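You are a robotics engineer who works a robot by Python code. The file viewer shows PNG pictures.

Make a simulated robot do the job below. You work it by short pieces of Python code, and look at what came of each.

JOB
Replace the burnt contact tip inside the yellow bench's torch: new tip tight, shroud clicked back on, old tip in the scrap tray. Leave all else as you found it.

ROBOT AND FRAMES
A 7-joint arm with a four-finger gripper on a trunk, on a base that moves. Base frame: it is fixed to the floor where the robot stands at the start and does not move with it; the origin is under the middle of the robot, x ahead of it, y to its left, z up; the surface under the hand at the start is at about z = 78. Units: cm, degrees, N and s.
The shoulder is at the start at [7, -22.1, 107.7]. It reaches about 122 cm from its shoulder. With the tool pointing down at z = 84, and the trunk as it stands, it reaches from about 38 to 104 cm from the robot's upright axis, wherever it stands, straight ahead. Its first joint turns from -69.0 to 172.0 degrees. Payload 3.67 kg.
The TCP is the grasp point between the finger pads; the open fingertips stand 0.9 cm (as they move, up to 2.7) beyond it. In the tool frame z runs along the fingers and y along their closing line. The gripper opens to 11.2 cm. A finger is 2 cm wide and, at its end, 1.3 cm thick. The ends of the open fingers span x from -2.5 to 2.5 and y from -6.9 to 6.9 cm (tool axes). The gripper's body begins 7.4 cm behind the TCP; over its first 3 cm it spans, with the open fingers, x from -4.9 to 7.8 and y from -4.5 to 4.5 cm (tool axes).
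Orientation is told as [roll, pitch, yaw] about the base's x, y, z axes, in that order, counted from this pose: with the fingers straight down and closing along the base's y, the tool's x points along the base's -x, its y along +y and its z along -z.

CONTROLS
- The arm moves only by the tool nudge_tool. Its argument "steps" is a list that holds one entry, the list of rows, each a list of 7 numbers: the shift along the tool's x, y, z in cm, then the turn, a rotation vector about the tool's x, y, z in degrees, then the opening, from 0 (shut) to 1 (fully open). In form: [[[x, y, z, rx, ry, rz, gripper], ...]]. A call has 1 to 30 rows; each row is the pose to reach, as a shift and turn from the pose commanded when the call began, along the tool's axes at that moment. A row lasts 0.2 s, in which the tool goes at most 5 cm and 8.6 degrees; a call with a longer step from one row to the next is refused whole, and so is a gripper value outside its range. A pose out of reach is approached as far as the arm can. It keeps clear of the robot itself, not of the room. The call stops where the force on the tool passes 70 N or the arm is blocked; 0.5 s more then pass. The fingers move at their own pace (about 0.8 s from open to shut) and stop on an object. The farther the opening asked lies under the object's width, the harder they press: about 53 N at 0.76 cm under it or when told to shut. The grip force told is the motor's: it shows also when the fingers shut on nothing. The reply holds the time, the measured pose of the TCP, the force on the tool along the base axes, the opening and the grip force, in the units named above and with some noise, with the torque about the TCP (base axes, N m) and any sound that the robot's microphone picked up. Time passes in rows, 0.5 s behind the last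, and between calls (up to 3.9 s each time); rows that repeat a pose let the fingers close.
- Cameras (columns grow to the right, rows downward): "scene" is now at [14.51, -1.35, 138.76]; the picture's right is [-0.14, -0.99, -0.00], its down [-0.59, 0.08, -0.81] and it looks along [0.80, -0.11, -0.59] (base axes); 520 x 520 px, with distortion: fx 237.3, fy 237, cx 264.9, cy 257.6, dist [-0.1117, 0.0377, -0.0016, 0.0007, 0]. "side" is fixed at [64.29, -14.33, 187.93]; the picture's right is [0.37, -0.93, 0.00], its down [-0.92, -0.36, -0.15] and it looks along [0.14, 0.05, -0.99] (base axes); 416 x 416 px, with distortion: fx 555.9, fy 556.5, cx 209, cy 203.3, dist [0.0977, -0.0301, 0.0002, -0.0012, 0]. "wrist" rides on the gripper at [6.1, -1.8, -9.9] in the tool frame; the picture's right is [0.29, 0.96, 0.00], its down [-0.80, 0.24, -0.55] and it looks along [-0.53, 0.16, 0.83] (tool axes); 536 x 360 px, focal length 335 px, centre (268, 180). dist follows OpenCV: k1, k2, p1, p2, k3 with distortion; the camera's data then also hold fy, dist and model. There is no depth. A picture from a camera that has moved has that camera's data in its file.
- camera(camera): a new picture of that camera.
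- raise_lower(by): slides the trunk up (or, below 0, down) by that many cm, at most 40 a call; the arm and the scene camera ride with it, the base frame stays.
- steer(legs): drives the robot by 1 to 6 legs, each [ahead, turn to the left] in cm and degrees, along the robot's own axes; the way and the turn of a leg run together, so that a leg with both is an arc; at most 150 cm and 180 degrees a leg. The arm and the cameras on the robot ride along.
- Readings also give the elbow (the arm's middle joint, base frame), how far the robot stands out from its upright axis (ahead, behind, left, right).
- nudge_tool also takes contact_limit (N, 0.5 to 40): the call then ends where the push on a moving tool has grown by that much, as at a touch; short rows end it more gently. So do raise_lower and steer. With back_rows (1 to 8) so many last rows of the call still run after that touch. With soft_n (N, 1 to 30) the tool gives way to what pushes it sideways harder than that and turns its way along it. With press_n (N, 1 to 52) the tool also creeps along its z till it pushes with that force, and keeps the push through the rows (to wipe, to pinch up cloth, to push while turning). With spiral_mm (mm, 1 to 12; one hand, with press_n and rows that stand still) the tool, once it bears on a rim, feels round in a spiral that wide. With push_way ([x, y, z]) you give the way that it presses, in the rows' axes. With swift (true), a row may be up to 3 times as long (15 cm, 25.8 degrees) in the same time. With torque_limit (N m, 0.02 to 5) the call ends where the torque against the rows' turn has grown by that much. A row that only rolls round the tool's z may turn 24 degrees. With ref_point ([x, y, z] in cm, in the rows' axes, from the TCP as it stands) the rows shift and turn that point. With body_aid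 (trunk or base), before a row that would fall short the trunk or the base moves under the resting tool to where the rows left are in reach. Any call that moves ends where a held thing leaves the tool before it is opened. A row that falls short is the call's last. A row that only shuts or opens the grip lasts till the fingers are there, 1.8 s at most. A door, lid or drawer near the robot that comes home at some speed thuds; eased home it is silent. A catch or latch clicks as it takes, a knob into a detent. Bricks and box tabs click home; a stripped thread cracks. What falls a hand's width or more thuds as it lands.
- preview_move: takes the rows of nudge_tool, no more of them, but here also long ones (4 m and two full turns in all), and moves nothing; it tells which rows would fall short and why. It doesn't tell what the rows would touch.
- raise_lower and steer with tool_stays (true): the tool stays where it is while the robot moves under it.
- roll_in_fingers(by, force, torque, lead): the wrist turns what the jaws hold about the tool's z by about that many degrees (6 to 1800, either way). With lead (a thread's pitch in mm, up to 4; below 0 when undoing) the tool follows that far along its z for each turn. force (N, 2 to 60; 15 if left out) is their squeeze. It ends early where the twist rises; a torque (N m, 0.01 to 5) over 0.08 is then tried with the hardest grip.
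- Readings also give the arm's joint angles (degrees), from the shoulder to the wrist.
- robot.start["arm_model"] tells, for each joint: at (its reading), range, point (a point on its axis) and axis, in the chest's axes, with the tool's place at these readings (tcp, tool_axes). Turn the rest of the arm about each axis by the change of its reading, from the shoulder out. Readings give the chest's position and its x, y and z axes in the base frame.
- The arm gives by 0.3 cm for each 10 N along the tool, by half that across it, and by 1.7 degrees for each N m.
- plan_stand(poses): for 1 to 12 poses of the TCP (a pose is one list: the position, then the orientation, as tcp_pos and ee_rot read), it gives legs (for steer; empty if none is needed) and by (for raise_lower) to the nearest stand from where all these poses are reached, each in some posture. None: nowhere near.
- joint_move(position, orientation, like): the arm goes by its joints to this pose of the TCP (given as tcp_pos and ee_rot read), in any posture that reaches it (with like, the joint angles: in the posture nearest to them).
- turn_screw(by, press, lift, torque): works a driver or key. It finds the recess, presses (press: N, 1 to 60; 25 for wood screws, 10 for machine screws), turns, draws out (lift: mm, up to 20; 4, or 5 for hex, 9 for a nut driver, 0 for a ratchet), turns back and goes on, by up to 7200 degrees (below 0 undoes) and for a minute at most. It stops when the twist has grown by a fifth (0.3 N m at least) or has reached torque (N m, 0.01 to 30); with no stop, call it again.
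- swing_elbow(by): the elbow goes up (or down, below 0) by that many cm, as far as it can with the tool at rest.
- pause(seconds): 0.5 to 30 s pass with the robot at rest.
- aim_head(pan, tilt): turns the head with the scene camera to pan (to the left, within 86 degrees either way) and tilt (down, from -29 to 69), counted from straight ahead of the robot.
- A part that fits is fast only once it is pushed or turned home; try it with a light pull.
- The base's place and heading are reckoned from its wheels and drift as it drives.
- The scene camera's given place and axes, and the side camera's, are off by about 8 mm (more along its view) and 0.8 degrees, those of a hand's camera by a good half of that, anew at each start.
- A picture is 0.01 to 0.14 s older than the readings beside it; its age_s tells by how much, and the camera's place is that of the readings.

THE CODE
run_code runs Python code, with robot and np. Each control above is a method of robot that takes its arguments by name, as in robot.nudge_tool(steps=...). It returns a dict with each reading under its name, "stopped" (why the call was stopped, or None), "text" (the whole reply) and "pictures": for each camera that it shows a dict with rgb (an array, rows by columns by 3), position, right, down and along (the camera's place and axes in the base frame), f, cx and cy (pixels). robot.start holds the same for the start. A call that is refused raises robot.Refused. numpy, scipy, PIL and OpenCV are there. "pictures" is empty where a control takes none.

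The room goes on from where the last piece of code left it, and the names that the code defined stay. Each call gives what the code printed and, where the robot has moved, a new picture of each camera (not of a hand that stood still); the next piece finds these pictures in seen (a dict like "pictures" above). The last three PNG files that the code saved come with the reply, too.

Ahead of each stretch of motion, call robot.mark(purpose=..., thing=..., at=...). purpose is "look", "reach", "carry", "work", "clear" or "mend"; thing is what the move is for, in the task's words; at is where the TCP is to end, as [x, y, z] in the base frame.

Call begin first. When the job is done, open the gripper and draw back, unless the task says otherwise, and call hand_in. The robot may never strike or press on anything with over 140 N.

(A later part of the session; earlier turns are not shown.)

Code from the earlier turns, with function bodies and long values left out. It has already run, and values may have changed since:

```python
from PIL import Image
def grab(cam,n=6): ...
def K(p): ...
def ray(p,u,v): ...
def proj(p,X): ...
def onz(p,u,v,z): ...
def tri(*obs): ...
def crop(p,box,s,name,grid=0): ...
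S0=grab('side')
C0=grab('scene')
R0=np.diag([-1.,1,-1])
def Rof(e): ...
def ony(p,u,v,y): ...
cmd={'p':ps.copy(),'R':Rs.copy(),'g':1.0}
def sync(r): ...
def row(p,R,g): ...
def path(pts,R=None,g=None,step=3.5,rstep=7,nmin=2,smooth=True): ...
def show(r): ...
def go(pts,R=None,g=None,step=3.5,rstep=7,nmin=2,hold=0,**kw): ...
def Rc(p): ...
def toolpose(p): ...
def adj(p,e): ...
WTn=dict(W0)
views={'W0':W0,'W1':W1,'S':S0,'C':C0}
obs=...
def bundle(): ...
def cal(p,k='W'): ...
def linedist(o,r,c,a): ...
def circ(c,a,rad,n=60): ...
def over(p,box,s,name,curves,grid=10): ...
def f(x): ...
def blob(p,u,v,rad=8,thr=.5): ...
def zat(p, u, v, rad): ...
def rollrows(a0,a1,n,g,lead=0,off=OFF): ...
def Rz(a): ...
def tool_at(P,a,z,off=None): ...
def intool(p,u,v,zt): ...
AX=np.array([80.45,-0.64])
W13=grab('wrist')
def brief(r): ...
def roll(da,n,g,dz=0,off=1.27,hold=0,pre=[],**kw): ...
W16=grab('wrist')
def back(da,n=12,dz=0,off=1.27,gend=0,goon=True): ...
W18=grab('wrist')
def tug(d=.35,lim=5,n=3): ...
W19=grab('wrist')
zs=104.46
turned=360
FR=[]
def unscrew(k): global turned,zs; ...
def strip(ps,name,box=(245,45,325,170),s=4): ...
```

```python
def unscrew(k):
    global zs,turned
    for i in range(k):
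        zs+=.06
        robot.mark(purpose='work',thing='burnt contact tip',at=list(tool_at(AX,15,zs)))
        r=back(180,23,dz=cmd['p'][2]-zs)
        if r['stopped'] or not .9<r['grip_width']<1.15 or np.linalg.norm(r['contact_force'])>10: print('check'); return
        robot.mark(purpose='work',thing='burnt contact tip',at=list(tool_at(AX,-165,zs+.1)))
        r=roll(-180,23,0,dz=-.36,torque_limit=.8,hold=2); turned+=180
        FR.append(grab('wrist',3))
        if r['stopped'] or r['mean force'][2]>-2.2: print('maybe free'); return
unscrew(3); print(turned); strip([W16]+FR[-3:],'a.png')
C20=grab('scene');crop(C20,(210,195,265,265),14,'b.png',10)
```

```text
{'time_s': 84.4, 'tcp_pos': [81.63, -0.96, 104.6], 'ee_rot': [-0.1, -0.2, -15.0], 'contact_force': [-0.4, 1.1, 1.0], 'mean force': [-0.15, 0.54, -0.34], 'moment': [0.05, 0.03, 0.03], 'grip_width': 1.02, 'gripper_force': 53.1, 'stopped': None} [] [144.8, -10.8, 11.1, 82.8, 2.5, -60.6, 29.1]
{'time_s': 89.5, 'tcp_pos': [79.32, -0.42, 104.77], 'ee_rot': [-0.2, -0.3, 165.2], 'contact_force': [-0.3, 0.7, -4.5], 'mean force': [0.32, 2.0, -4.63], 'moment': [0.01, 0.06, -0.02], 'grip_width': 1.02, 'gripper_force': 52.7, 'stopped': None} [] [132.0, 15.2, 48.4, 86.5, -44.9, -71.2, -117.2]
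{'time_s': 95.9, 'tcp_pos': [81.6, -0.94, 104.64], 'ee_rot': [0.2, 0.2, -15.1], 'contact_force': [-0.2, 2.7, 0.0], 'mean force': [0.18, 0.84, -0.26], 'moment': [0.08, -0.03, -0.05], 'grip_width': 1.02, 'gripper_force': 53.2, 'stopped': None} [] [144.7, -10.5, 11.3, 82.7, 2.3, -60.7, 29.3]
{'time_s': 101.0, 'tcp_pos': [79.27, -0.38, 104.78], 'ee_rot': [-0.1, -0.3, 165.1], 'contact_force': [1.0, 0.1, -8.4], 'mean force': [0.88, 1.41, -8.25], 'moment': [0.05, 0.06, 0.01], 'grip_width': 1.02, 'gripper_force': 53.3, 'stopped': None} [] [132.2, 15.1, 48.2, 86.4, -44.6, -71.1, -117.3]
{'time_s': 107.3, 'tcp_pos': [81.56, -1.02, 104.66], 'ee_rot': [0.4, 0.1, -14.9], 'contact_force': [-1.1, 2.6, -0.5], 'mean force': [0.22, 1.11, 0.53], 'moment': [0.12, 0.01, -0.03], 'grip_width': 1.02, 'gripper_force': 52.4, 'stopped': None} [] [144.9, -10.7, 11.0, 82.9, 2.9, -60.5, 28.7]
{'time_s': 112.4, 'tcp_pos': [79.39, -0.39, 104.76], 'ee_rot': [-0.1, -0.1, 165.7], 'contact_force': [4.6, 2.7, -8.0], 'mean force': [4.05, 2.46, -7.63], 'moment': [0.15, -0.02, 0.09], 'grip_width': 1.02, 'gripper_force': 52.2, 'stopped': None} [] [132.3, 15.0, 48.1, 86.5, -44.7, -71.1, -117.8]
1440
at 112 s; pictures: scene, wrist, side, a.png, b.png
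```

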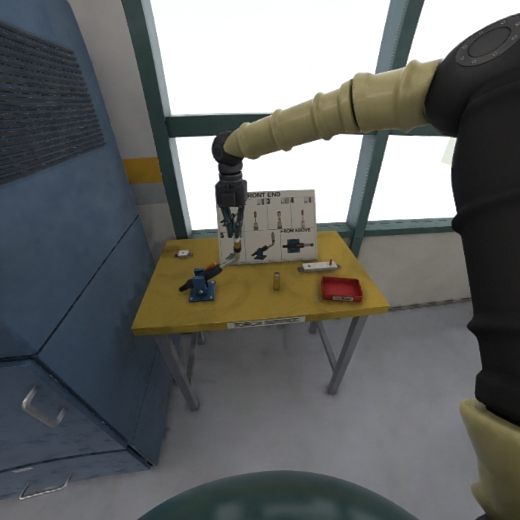

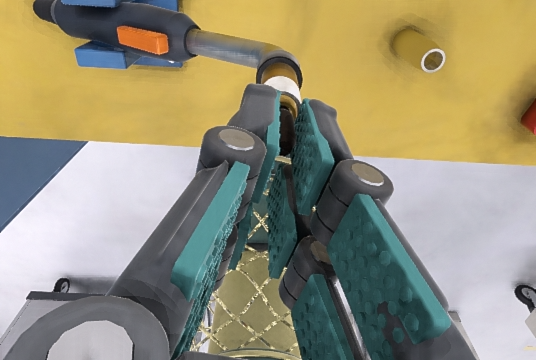

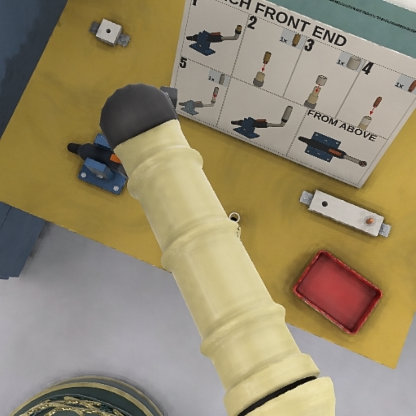

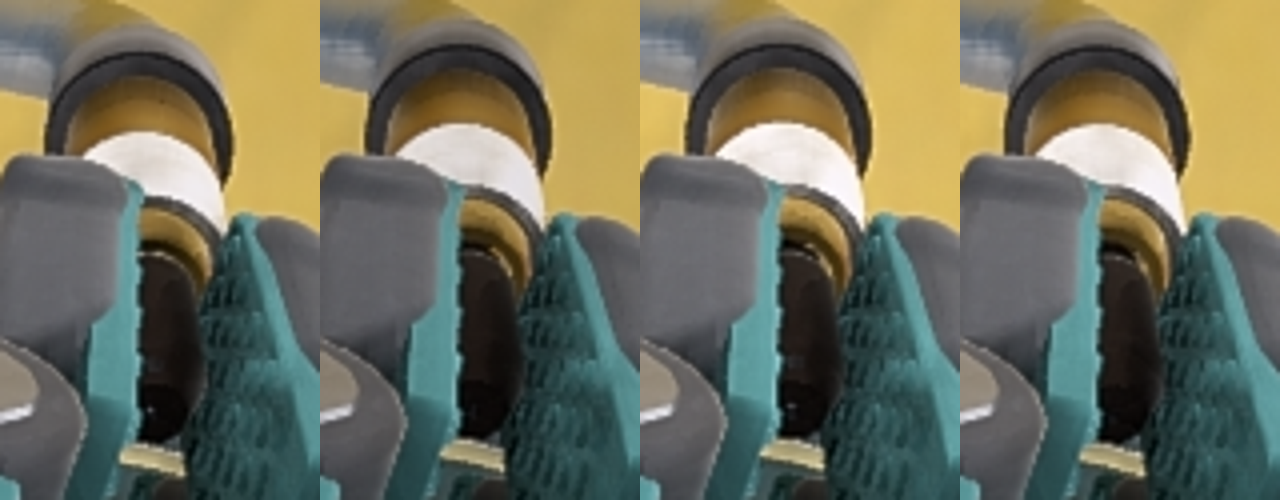

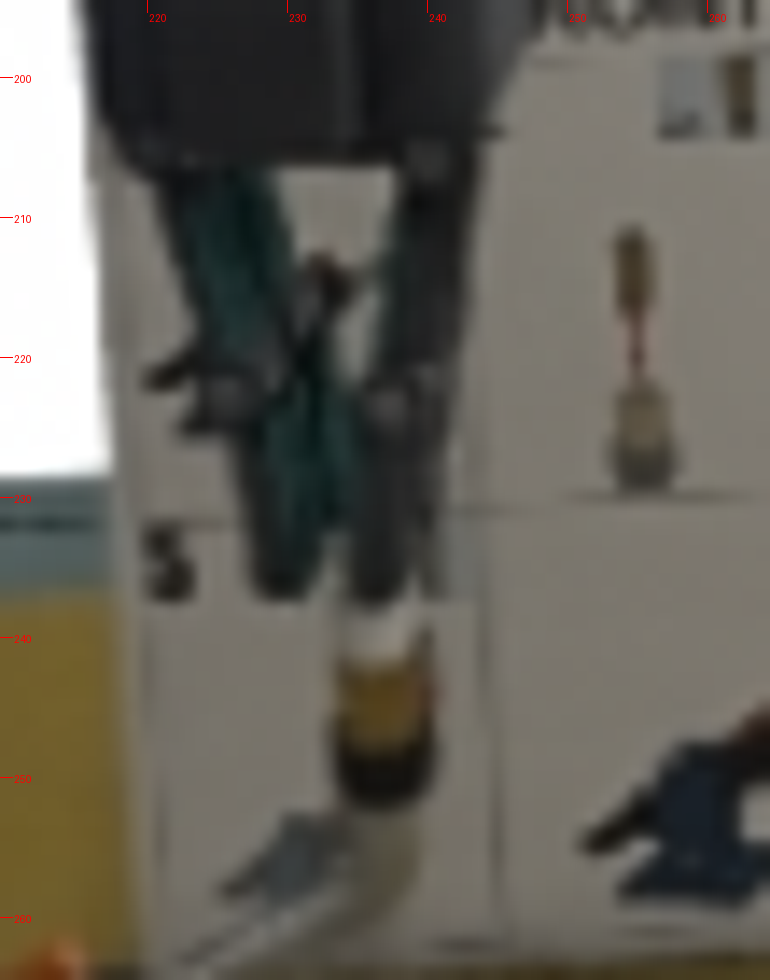

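```python
import matplotlib
fr=[W16,W19]+FR
def edge(prof,a,b,sign):
    d=np.gradient(prof)*sign; i=a+np.argmax(d[a:b]); w=np.clip(d[i-2:i+3],0,None); return (w*np.arange(i-2,i+3)).sum()/w.sum()
for p in fr:
    g=p['rgb'].astype(float)[:,281:285].mean((1,2))
    e1=edge(g,70,83,1); e2=edge(g,86,97,-1); e3=edge(g,147,159,1)
    print(round(e1,2),round(e2,2),round(e3,2),round(e3-e2,2))
strip(fr[:4],'a.png',(268,85,305,162),8);strip(fr[4:],'b.png',(268,85,305,162),8)
```

```text
Traceback (most recent call last):
  File "code30", line 2, in <module>
    import matplotlib
ModuleNotFoundError: No module named 'matplotlib'
at 112 s; pictures: none, as the robot has not moved
```

```python
fr=[W16,W19]+FR
def edge(prof,a,b,sign):
    d=np.gradient(prof)*sign; i=a+np.argmax(d[a:b]); w=np.clip(d[i-2:i+3],0,None); return (w*np.arange(i-2,i+3)).sum()/w.sum()
def rise(p):
    g=p['rgb'].astype(float)[:,281:285].mean((1,2))
    e1=edge(g,70,83,1); e2=edge(g,86,97,-1); e3=edge(g,147,159,1)
    return round(e1,2),round(e2,2),round(e3,2),round(e3-e2,2)
for p in fr: print(*rise(p))
strip(fr[:4],'a.png',(268,85,305,162),8);strip(fr[4:],'b.png',(268,85,305,162),8)
```

```text
77.56 93.52 155.6 62.08
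75.18 90.43 155.15 64.72
76.95 92.48 155.29 62.81
74.58 89.92 154.55 64.63
76.37 91.65 155.78 64.13
75.49 91.0 154.21 63.22
75.32 90.51 154.16 63.65
75.8 91.08 155.49 64.41
at 112 s; pictures: a.png, b.png
```

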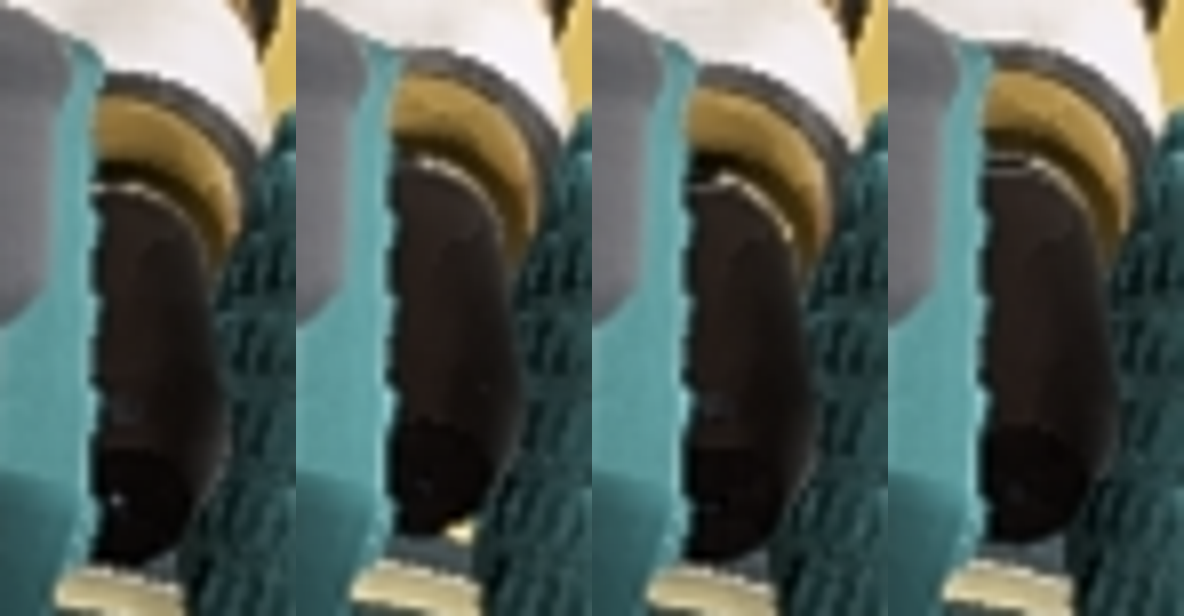

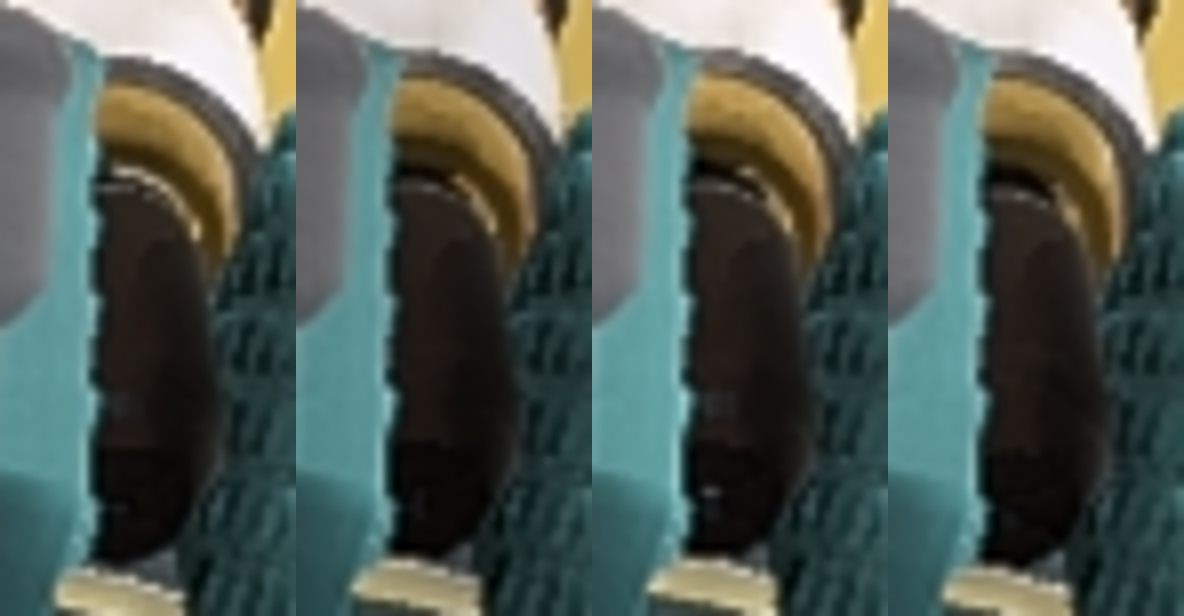

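```python
zs-=.07
unscrew(4); print(turned); strip(FR[-4:],'a.png',(268,85,305,162),8)
```

```text
{'time_s': 118.7, 'tcp_pos': [81.72, -1.03, 104.83], 'ee_rot': [0.0, 0.0, -14.8], 'contact_force': [-0.5, 1.2, 0.9], 'mean force': [0.22, -0.14, -0.1], 'moment': [0.04, 0.02, 0.01], 'grip_width': 1.02, 'gripper_force': 52.3, 'stopped': None} [] [144.7, -10.8, 11.0, 82.6, 2.7, -60.8, 28.8]
{'time_s': 123.8, 'tcp_pos': [79.26, -0.34, 105.16], 'ee_rot': [0.0, 0.1, 165.0], 'contact_force': [0.0, -0.2, -0.1], 'mean force': [0.41, 0.2, -0.02], 'moment': [-0.03, 0.02, 0.04], 'grip_width': 1.02, 'gripper_force': 52.8, 'stopped': None} [] [132.9, 14.8, 47.6, 86.5, -44.1, -71.0, -117.5]
maybe free
1620
at 124 s; pictures: scene, wrist, side, a.png
```

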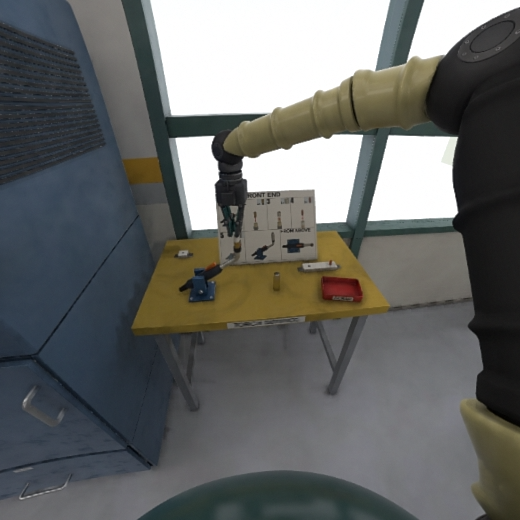

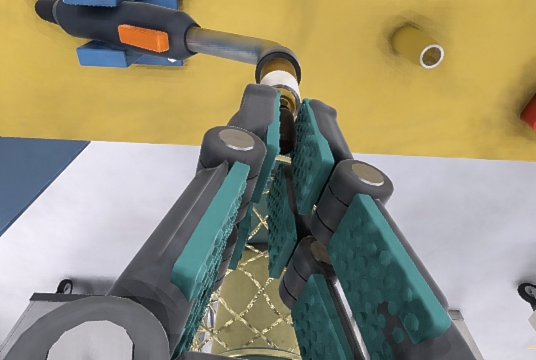

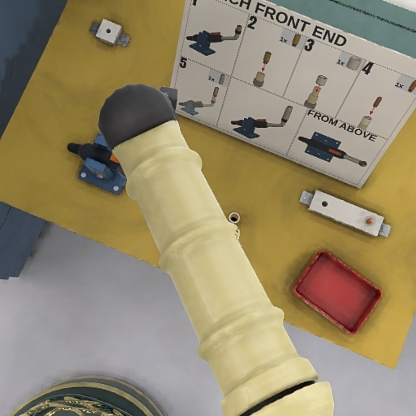

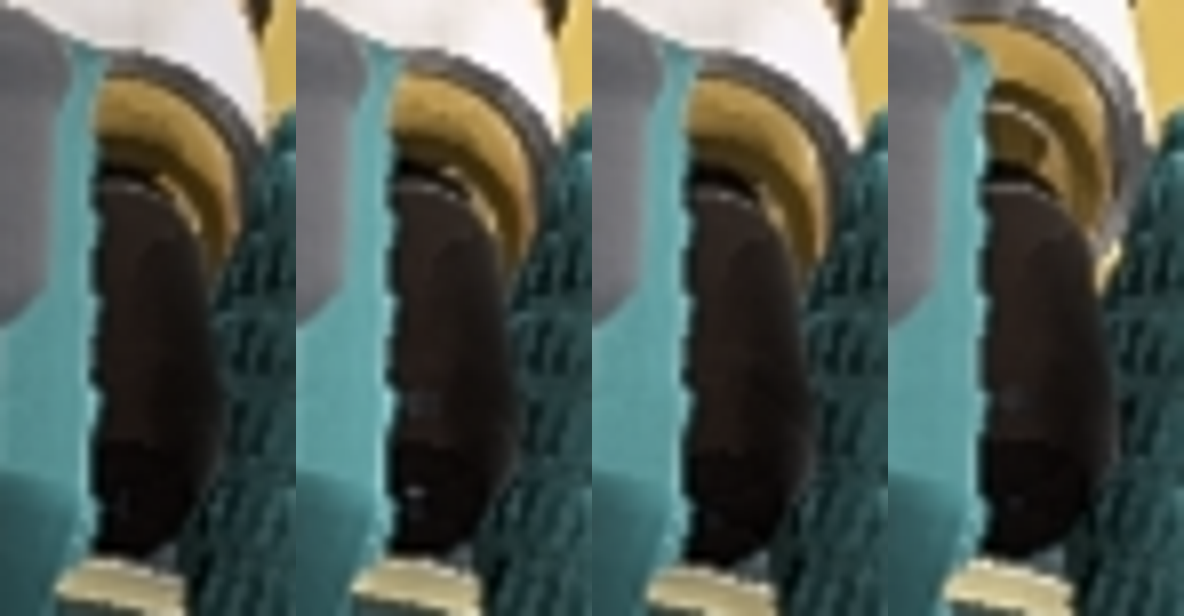

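```python
T=cmd['p']+[0,0,3.2]
robot.mark(purpose='carry',thing='burnt contact tip',at=list(T))
r=go([T],None,0,step=1.2)
W21=grab('wrist');C21=grab('scene',12)
crop(W21,(240,30,330,170),7,'a.png',10);crop(C21,(210,195,265,265),14,'b.png',10)
s0=cal(S0,'S');c0=cal(C0,'C')
print('tray rim',[tri((s0,*a),(c0,*b))[0].round(1) for a,b in [((322,250),(322,276)),((381,292),(357.5,278.5)),((353,333),(362,295.5)),((293,289),(323,294))]])
```

```text
time_s: 124.9
tcp_pos: [79.29, -0.35, 108.43]
ee_rot: [0.0, 0.1, 164.9]
contact_force: [-0.7, -0.4, 0.3]
moment: [-0.04, 0.03, -0.02]
grip_width: 1.02
gripper_force: 52.8
joint angles: [133.9, 14.9, 49.0, 84.7, -43.5, -74.0, -118.0]
elbow: [45.57, -32.85, 141.45]
joints allow a turn about the tool's z of: [190.0, -60.0]
trunk travel left (down, up): [-52.5, 31.5]
robot x, y, heading: [-0.08, 0.16, 0.1]
stands out: [88.2, 28.0, 30.0, 42.4]
chest position: [-0.04, -0.04, 107.55]
chest axes: [[1.0, 0.0, -0.0002], [0.0, 1.0, 0.0], [0.0002, 0.0, 1.0]]
head pan, tilt: [-8.0, 36.3]
tray rim [array([ 79.9, -31.6,  81.4]), array([ 76.6, -44.4,  81.4]), array([ 67.7, -42. ,  81.6]), array([ 71.1, -29.1,  80.8])]
at 125 s; pictures: scene, wrist, side, a.png, b.png
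```

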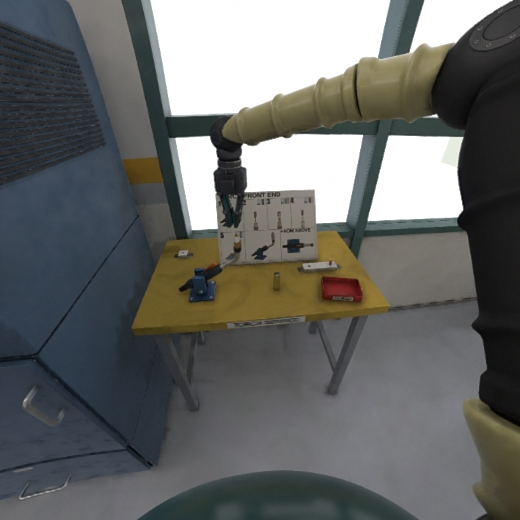

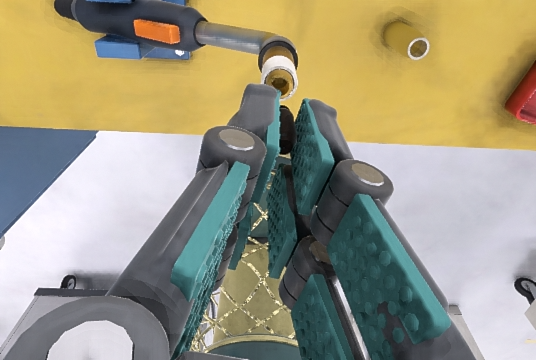

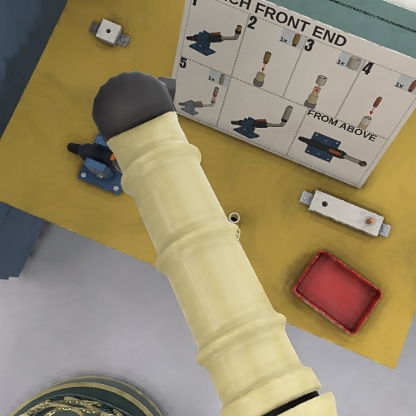

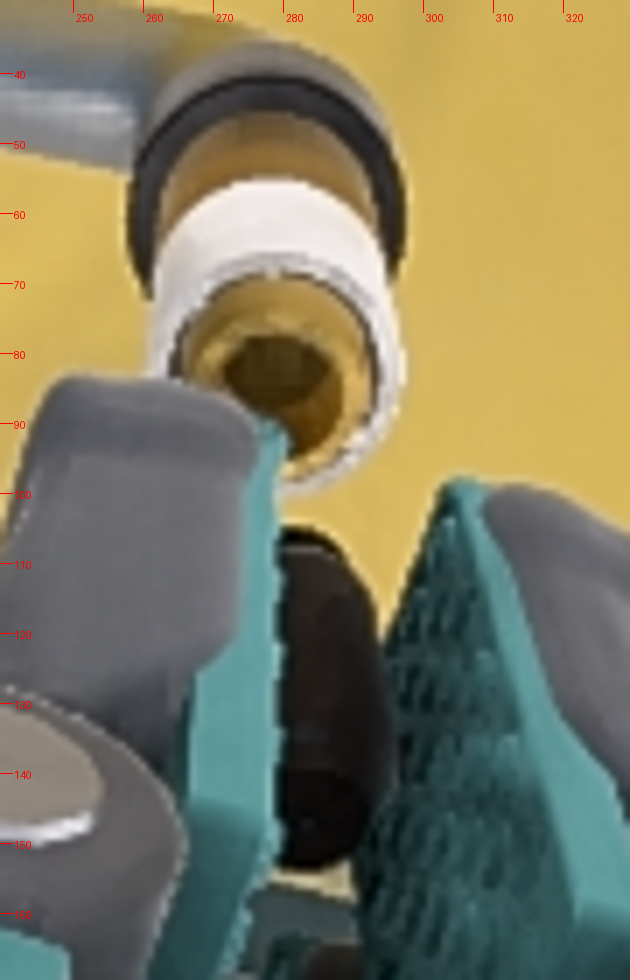

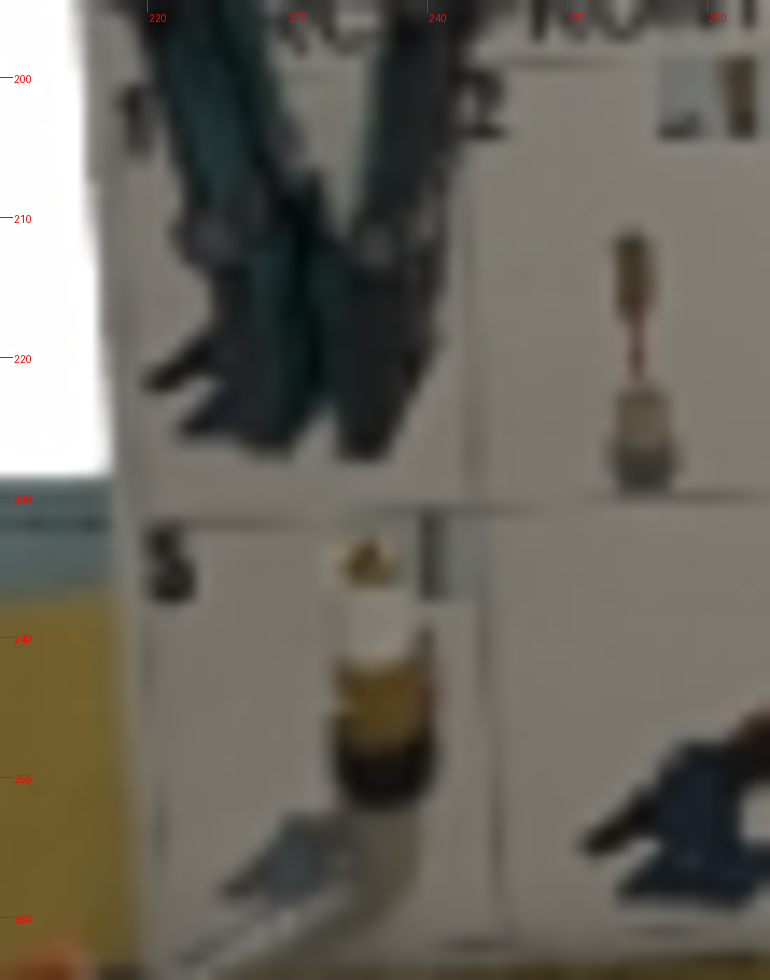

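```python
T=[74.6,-36.8,82.5]
robot.mark(purpose='carry',thing='burnt contact tip',at=T)
rows=path([[78.5,-10,109],[74.6,-36.8,99],[74.6,-36.8,87]],R0,0,step=4,rstep=8.2)[0]
print(len(rows),robot.preview_move(steps=[rows])['text'])
r=go([[78.5,-10,109],[74.6,-36.8,99],[74.6,-36.8,87]],R0,0,step=4,rstep=8.2)
W22=grab('wrist');C22=grab('scene')
crop(C22,(295,235,385,315),10,'a.png',10)
crop(W22,(0,0,536,360),2.2,'b.png',20)
```

```text
27 every row is in reach
time_s: 130.7
tcp_pos: [74.71, -36.77, 87.02]
ee_rot: [0.2, 0.1, 0.1]
contact_force: [-0.3, -0.5, 0.1]
moment: [0.01, 0.04, -0.02]
grip_width: 1.02
gripper_force: 52.7
joint angles: [140.8, 16.4, -1.9, 101.3, -18.0, -39.5, 1.9]
elbow: [41.3, -36.86, 144.01]
joints allow a turn about the tool's z of: [210.0, -210.0]
trunk travel left (down, up): [-52.5, 31.5]
robot x, y, heading: [-0.08, 0.16, 0.1]
stands out: [80.3, 28.0, 30.0, 44.0]
chest position: [-0.02, -0.08, 107.56]
chest axes: [[1.0, 0.0, -0.0004], [0.0, 1.0, 0.0003], [0.0004, -0.0003, 1.0]]
head pan, tilt: [-8.0, 36.3]
at 131 s; pictures: scene, wrist, side, a.png, b.png
```

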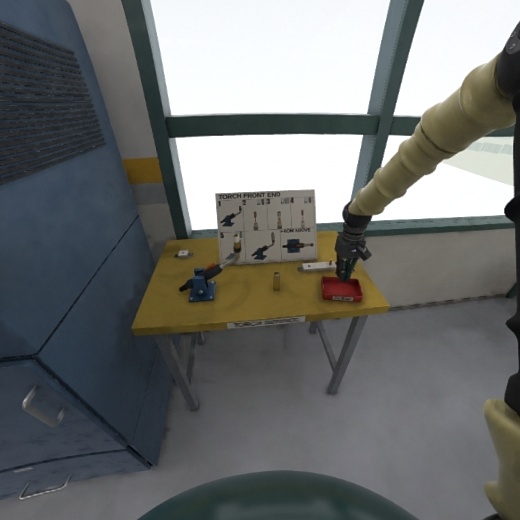

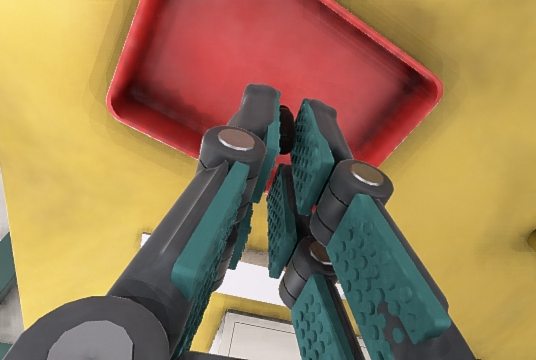

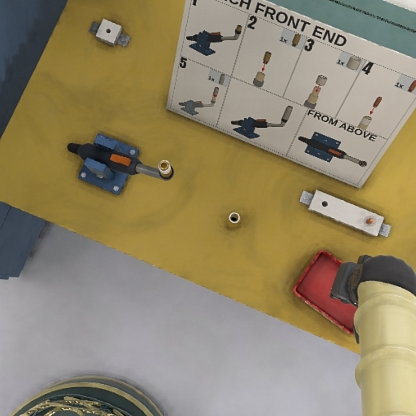

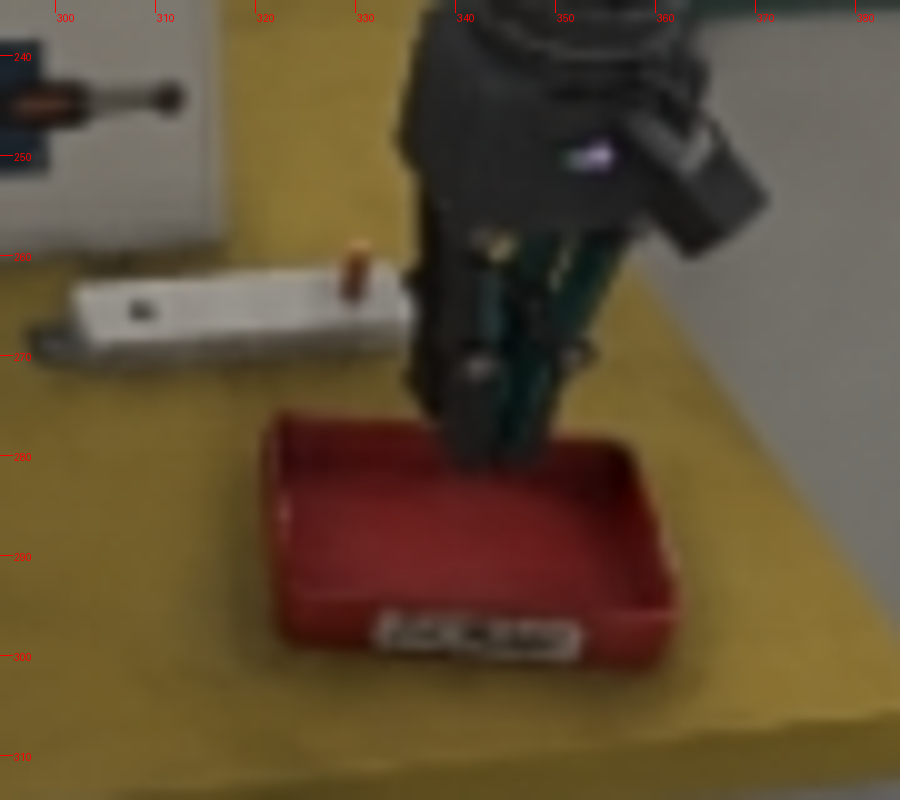

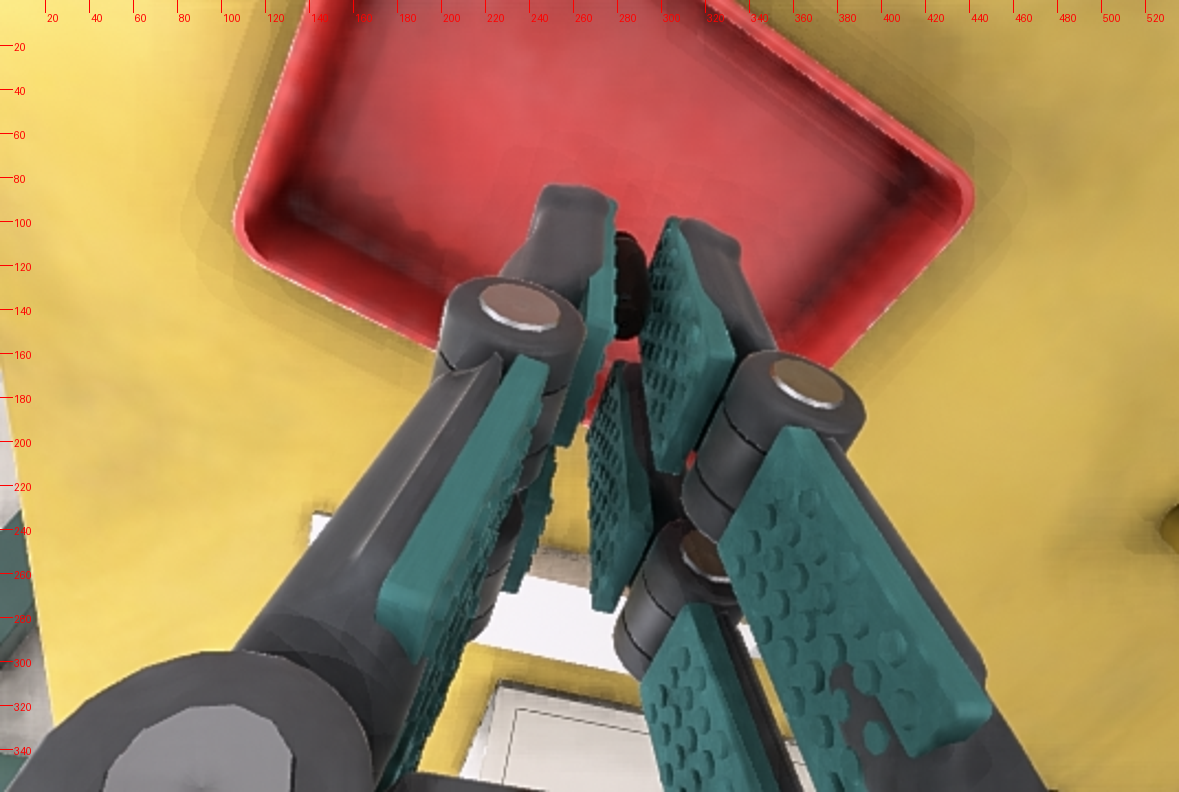

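```python
print([onz(cal(W22),*uv,81.2).round(1) for uv in [(106,105),(442,88)]])
T=[73.9,-36.8,82.5]
robot.mark(purpose='carry',thing='burnt contact tip',at=T)
r=go([T],R0,0,step=2)
robot.mark(purpose='clear',thing='burnt contact tip',at=[73.9,-36.8,88])
r=robot.nudge_tool(steps=[[[0,0,0,0,0,0,.24]]]); cmd['g']=.24; brief(r)
W23=grab('wrist',3)
T=[89.9,-38.1,88.0]
robot.mark(purpose='reach',thing='new contact tip',at=T)
r=go([[74.2,-36.8,89.5],[86,-38,90],T],R0,.24,step=3.5)
W24=grab('wrist');C24=grab('scene');S24=grab('side')
crop(W23,(150,0,420,250),3,'a.png',20)
crop(W24,(190,20,400,180),5,'b.png',10)
crop(C24,(295,215,385,315),9,'c.png',10)
```

```text
[array([ 76.4, -44.5,  81.2]), array([ 70.9, -29.5,  81.2])]
time_s: 131.7
tcp_pos: [73.91, -36.89, 82.41]
ee_rot: [0.2, 0.1, 0.1]
contact_force: [0.2, -0.1, -0.7]
moment: [0.0, 0.02, 0.0]
grip_width: 1.02
gripper_force: 52.2
joint angles: [137.5, 16.4, -2.2, 102.4, -18.3, -35.0, 2.1]
elbow: [43.65, -36.94, 142.14]
joints allow a turn about the tool's z of: [230.0, -210.0]
trunk travel left (down, up): [-52.5, 31.5]
robot x, y, heading: [-0.08, 0.16, 0.1]
stands out: [79.5, 28.0, 30.0, 44.1]
chest position: [-0.03, -0.09, 107.56]
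chest axes: [[1.0, 0.0, -0.0003], [0.0, 1.0, 0.0005], [0.0003, -0.0005, 1.0]]
head pan, tilt: [-8.0, 36.3]
{'time_s': 132.4, 'tcp_pos': [73.89, -36.93, 82.41], 'ee_rot': [0.2, 0.1, 0.1], 'contact_force': [0.3, 0.6, 0.3], 'mean force': [0.09, -0.07, -0.01], 'moment': [-0.02, 0.0, 0.02], 'grip_width': 2.65, 'gripper_force': 0.1, 'stopped': None} [] [137.5, 16.4, -2.3, 102.4, -18.3, -35.0, 2.1]
time_s: 134.6
tcp_pos: [89.87, -38.24, 88.03]
ee_rot: [0.2, 0.2, 0.2]
contact_force: [0.3, -0.1, 0.5]
moment: [0.0, 0.02, -0.01]
grip_width: 2.65
gripper_force: 0.0
joint angles: [127.6, 15.7, 3.3, 73.7, -15.0, -54.3, -1.8]
elbow: [49.06, -35.94, 135.34]
joints allow a turn about the tool's z of: [210.0, -190.0]
trunk travel left (down, up): [-52.5, 31.5]
robot x, y, heading: [-0.08, 0.16, 0.1]
stands out: [95.3, 28.0, 30.0, 43.9]
chest position: [-0.04, -0.09, 107.58]
chest axes: [[1.0, 0.0, -0.0002], [0.0, 1.0, 0.0004], [0.0002, -0.0004, 1.0]]
head pan, tilt: [-8.0, 36.3]
at 135 s; pictures: scene, wrist, side, a.png, b.png, c.png
```

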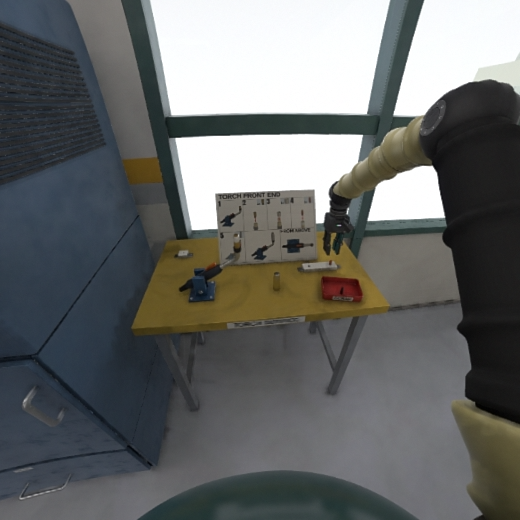

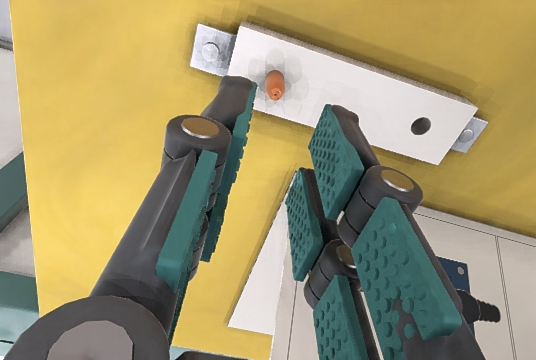

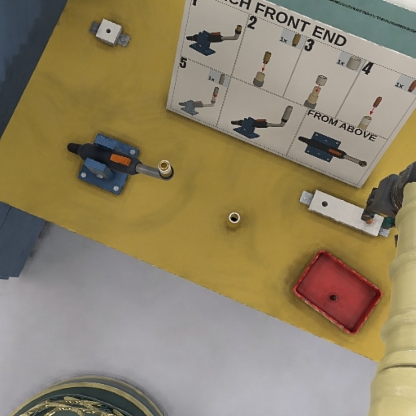

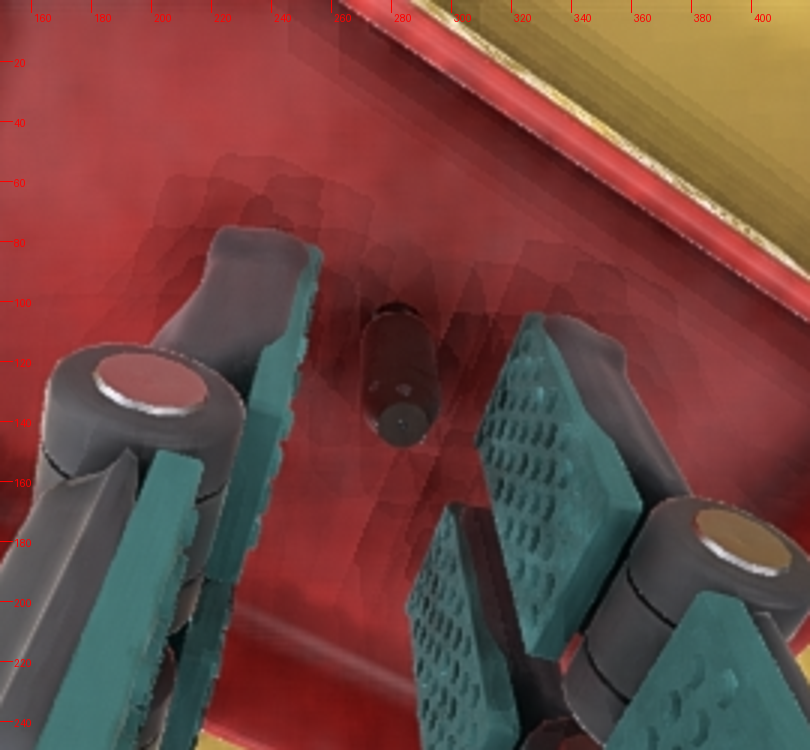

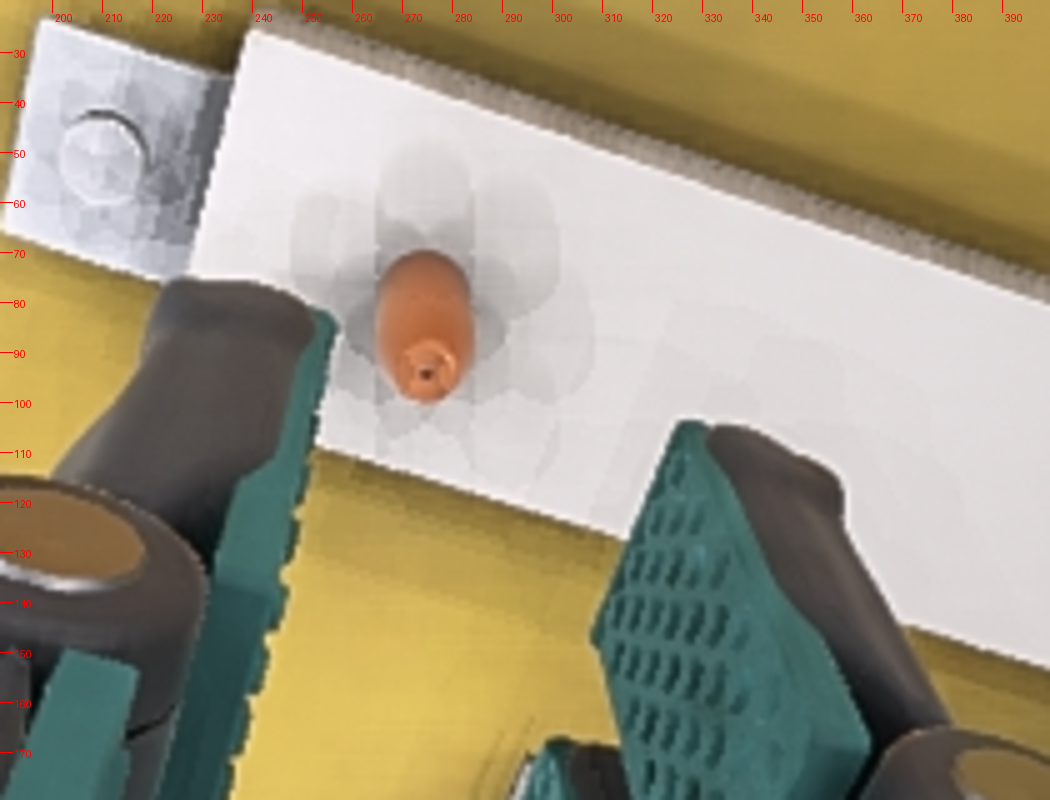

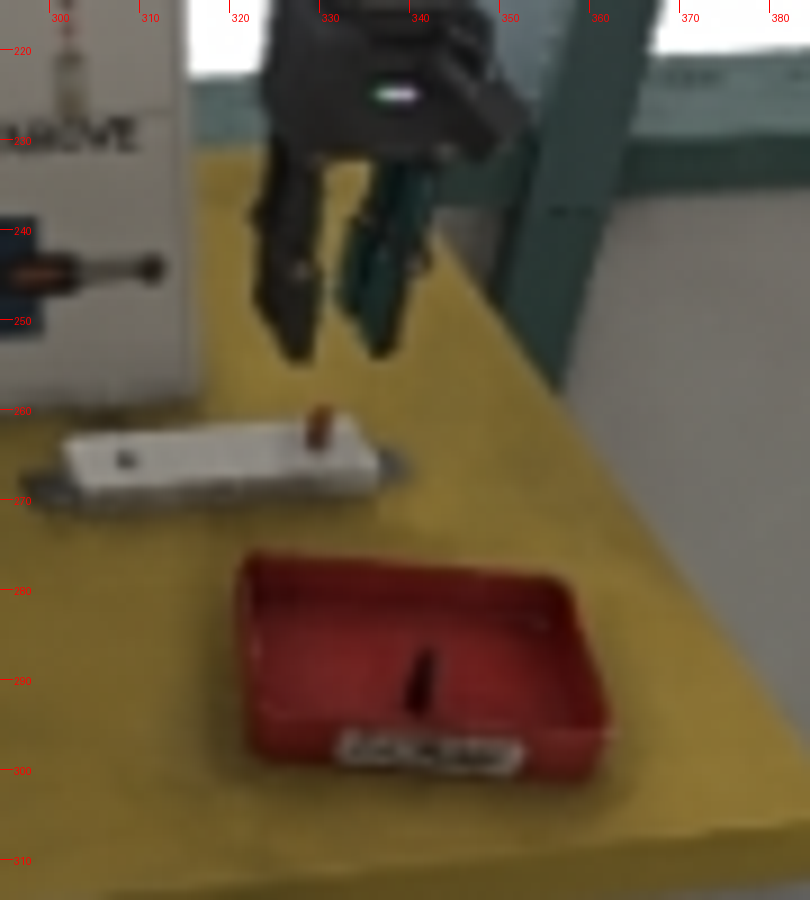

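```python
views['W24']=W24
obs['ntip']['W24']=(274.7,94.2)
g=W24['rgb'].astype(float).mean(2); y,x=np.mgrid[110:141,405:437]; w=np.clip((190-g[y,x])/60,0,1); hu=((w*x).sum()/w.sum(),(w*y).sum()/w.sum()); print(hu)
obs['hole']['W24']=hu
g=W13['rgb'].astype(float).mean(2); views['W13']=W13
for n in ('b1','b2'): pass
obs['otip']['W13']=(280.2,147.2)
obs['sm']['W13']=(441.8,229.4)
obs['rk1']={'W24':(239.4,25.4),'S':(376.3,235.3),'C':(336.8,266.5)}
crop(W13,(400,205,480,255),10,'a.png',10)
crop(W24,(390,80,500,175),8,'b.png',10)
del obs['sm']['W13']
E,X,sol=bundle()
w24=cal(W24)
for z in (81.4,81.8,82.2,82.6):
    P=onz(w24,274.7,94.2,z)
    print(z,P.round(2),'width at shoulder',(19.6/335.1*((P-[0,0,.75]-w24['position'])@w24['along'])).round(3))
P=X['ntip']
over(w24,(245,55,305,115),14,'c.png',[circ(P,[0,0,1],.3),circ(P-[0,0,.75],[0,0,1],.5),circ([P[0],P[1],X['hole'][2]],[0,0,1],.5)])
```

```text
(np.float64(420.4090717002394), np.float64(125.75867828466785))
cost 36.00031687069942 207 max 3.4
{'W': array([-0.08, -0.4 ,  0.1 , -0.58, -0.21, -0.12]), 'S': array([ 0.38, -0.28,  0.46,  0.45,  0.02, -0.25]), 'C': array([-0.2 , -0.19,  0.22,  0.8 , -0.37, -0.33])} [0.04 0.08 0.13 0.13 0.14 0.09] [ 2.45  0.5  -0.01] {2.29: np.float64(2.58), 3.98: np.float64(2.47), 5.58: np.float64(2.38), 11.2: np.float64(0.79)} {'W0': array([0.02, 0.04, 0.04]), 'W1': array([-0.01,  0.02,  0.01]), 'W2': array([ 0.08,  0.01, -0.02]), 'W3': array([-0.01,  0.06,  0.03]), 'W4': array([0.04, 0.01, 0.01]), 'W5': array([-0.08, -0.03, -0.02]), 'W9': array([ 0.05, -0.02,  0.  ]), 'W24': array([-0.01,  0.  , -0.01]), 'W13': array([-0.1 , -0.09, -0.05])}
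top [ 80.49  -0.62 104.21] [0.09 0.04 0.19]
b1 [76.77 10.03 79.04] [0.09 0.11 0.26]
b2 [76.89 17.09 79.05] [0.09 0.13 0.25]
sm [106.13  24.02  79.66] [0.27 0.2  0.39]
j1 [83.97 15.44 86.7 ] [0.14 0.16 0.32]
j2 [83.68 11.45 87.  ] [0.13 0.14 0.33]
j3 [77.92 15.4  86.98] [0.09 0.12 0.24]
j4 [77.82 11.43 87.21] [0.1  0.13 0.3 ]
cBL [95.74  7.24 78.41] [0.22 0.13 0.42]
hole [ 88.98 -29.25  79.72] [0.07 0.08 0.18]
ntip [ 88.93 -38.19  81.82] [0.12 0.06 0.34]
cBR [ 95.06 -34.76  77.99] [0.2  0.15 0.49]
otip [ 80.53  -0.6  103.92] [0.08 0.04 0.19]
rk1 [ 86.83 -40.63  79.73] [0.1  0.06 0.41]
81.4 [ 89.09 -38.14  81.4 ] width at shoulder 1.013
81.8 [ 88.95 -38.19  81.8 ] width at shoulder 0.989
82.2 [ 88.82 -38.24  82.2 ] width at shoulder 0.965
82.6 [ 88.68 -38.29  82.6 ] width at shoulder 0.941
at 135 s; pictures: a.png, b.png, c.png
```

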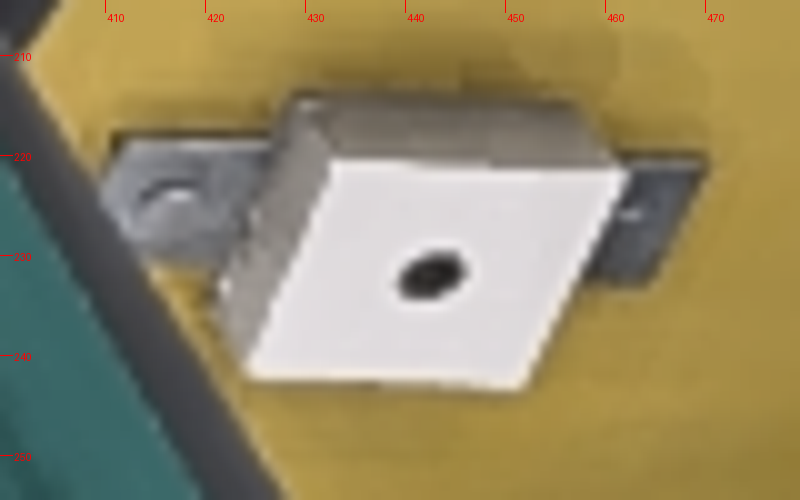

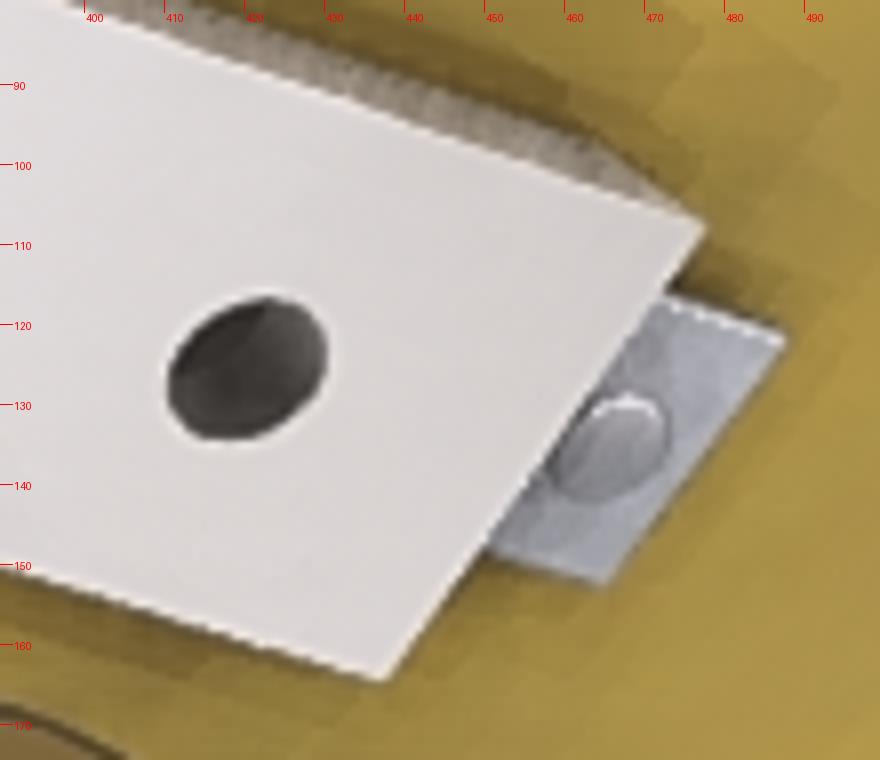

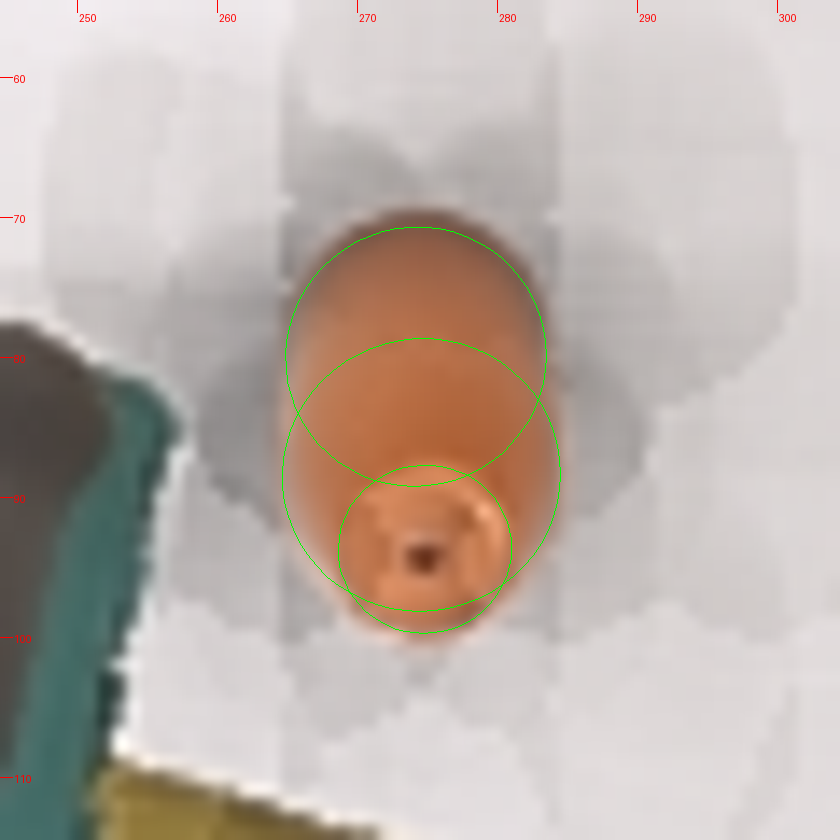

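```python
pt=intool(W24,274.7,94.2,88.03-82.1); print(pt,toolpose(W24)[0])
T=cmd['p']+R0@[pt[0]-1.27,pt[1],0]; T[2]=82.7; print(T)
robot.mark(purpose='reach',thing='new contact tip',at=list(T))
r=go([T],R0,.19,step=1.2,contact_limit=5)
W25=grab('wrist');C25=grab('scene')
w=adj(WTn,E['W']); w['rgb']=W25['rgb']
over(w,(230,70,350,190),8,'a.png',[circ([1.27,0,.6],[0,0,1],.3),circ([1.27,0,3.0],[0,0,1],.5)])
crop(C25,(295,215,385,315),9,'c.png',10)
```

```text
[ 1.09257428 -0.20211133  5.93      ] [ 89.96205764 -38.03487279  88.01341694]
[ 90.07742572 -38.30211133  82.7       ]
time_s: 137.3
tcp_pos: [90.12, -38.46, 82.66]
ee_rot: [0.2, -0.3, 0.1]
contact_force: [0.8, 0.8, -0.1]
moment: [0.01, 0.01, 0.03]
grip_width: 2.19
gripper_force: 0.0
joint angles: [123.9, 15.9, 3.4, 73.5, -14.9, -50.5, -2.0]
elbow: [50.53, -36.23, 132.78]
joints allow a turn about the tool's z of: [210.0, -190.0]
trunk travel left (down, up): [-52.5, 31.5]
robot x, y, heading: [-0.08, 0.16, 0.1]
stands out: [95.5, 28.0, 30.0, 44.1]
chest position: [-0.04, -0.09, 107.58]
chest axes: [[1.0, 0.0, -0.0002], [0.0, 1.0, 0.0005], [0.0002, -0.0005, 1.0]]
head pan, tilt: [-8.0, 36.3]
at 137 s; pictures: scene, wrist, side, a.png, c.png
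```

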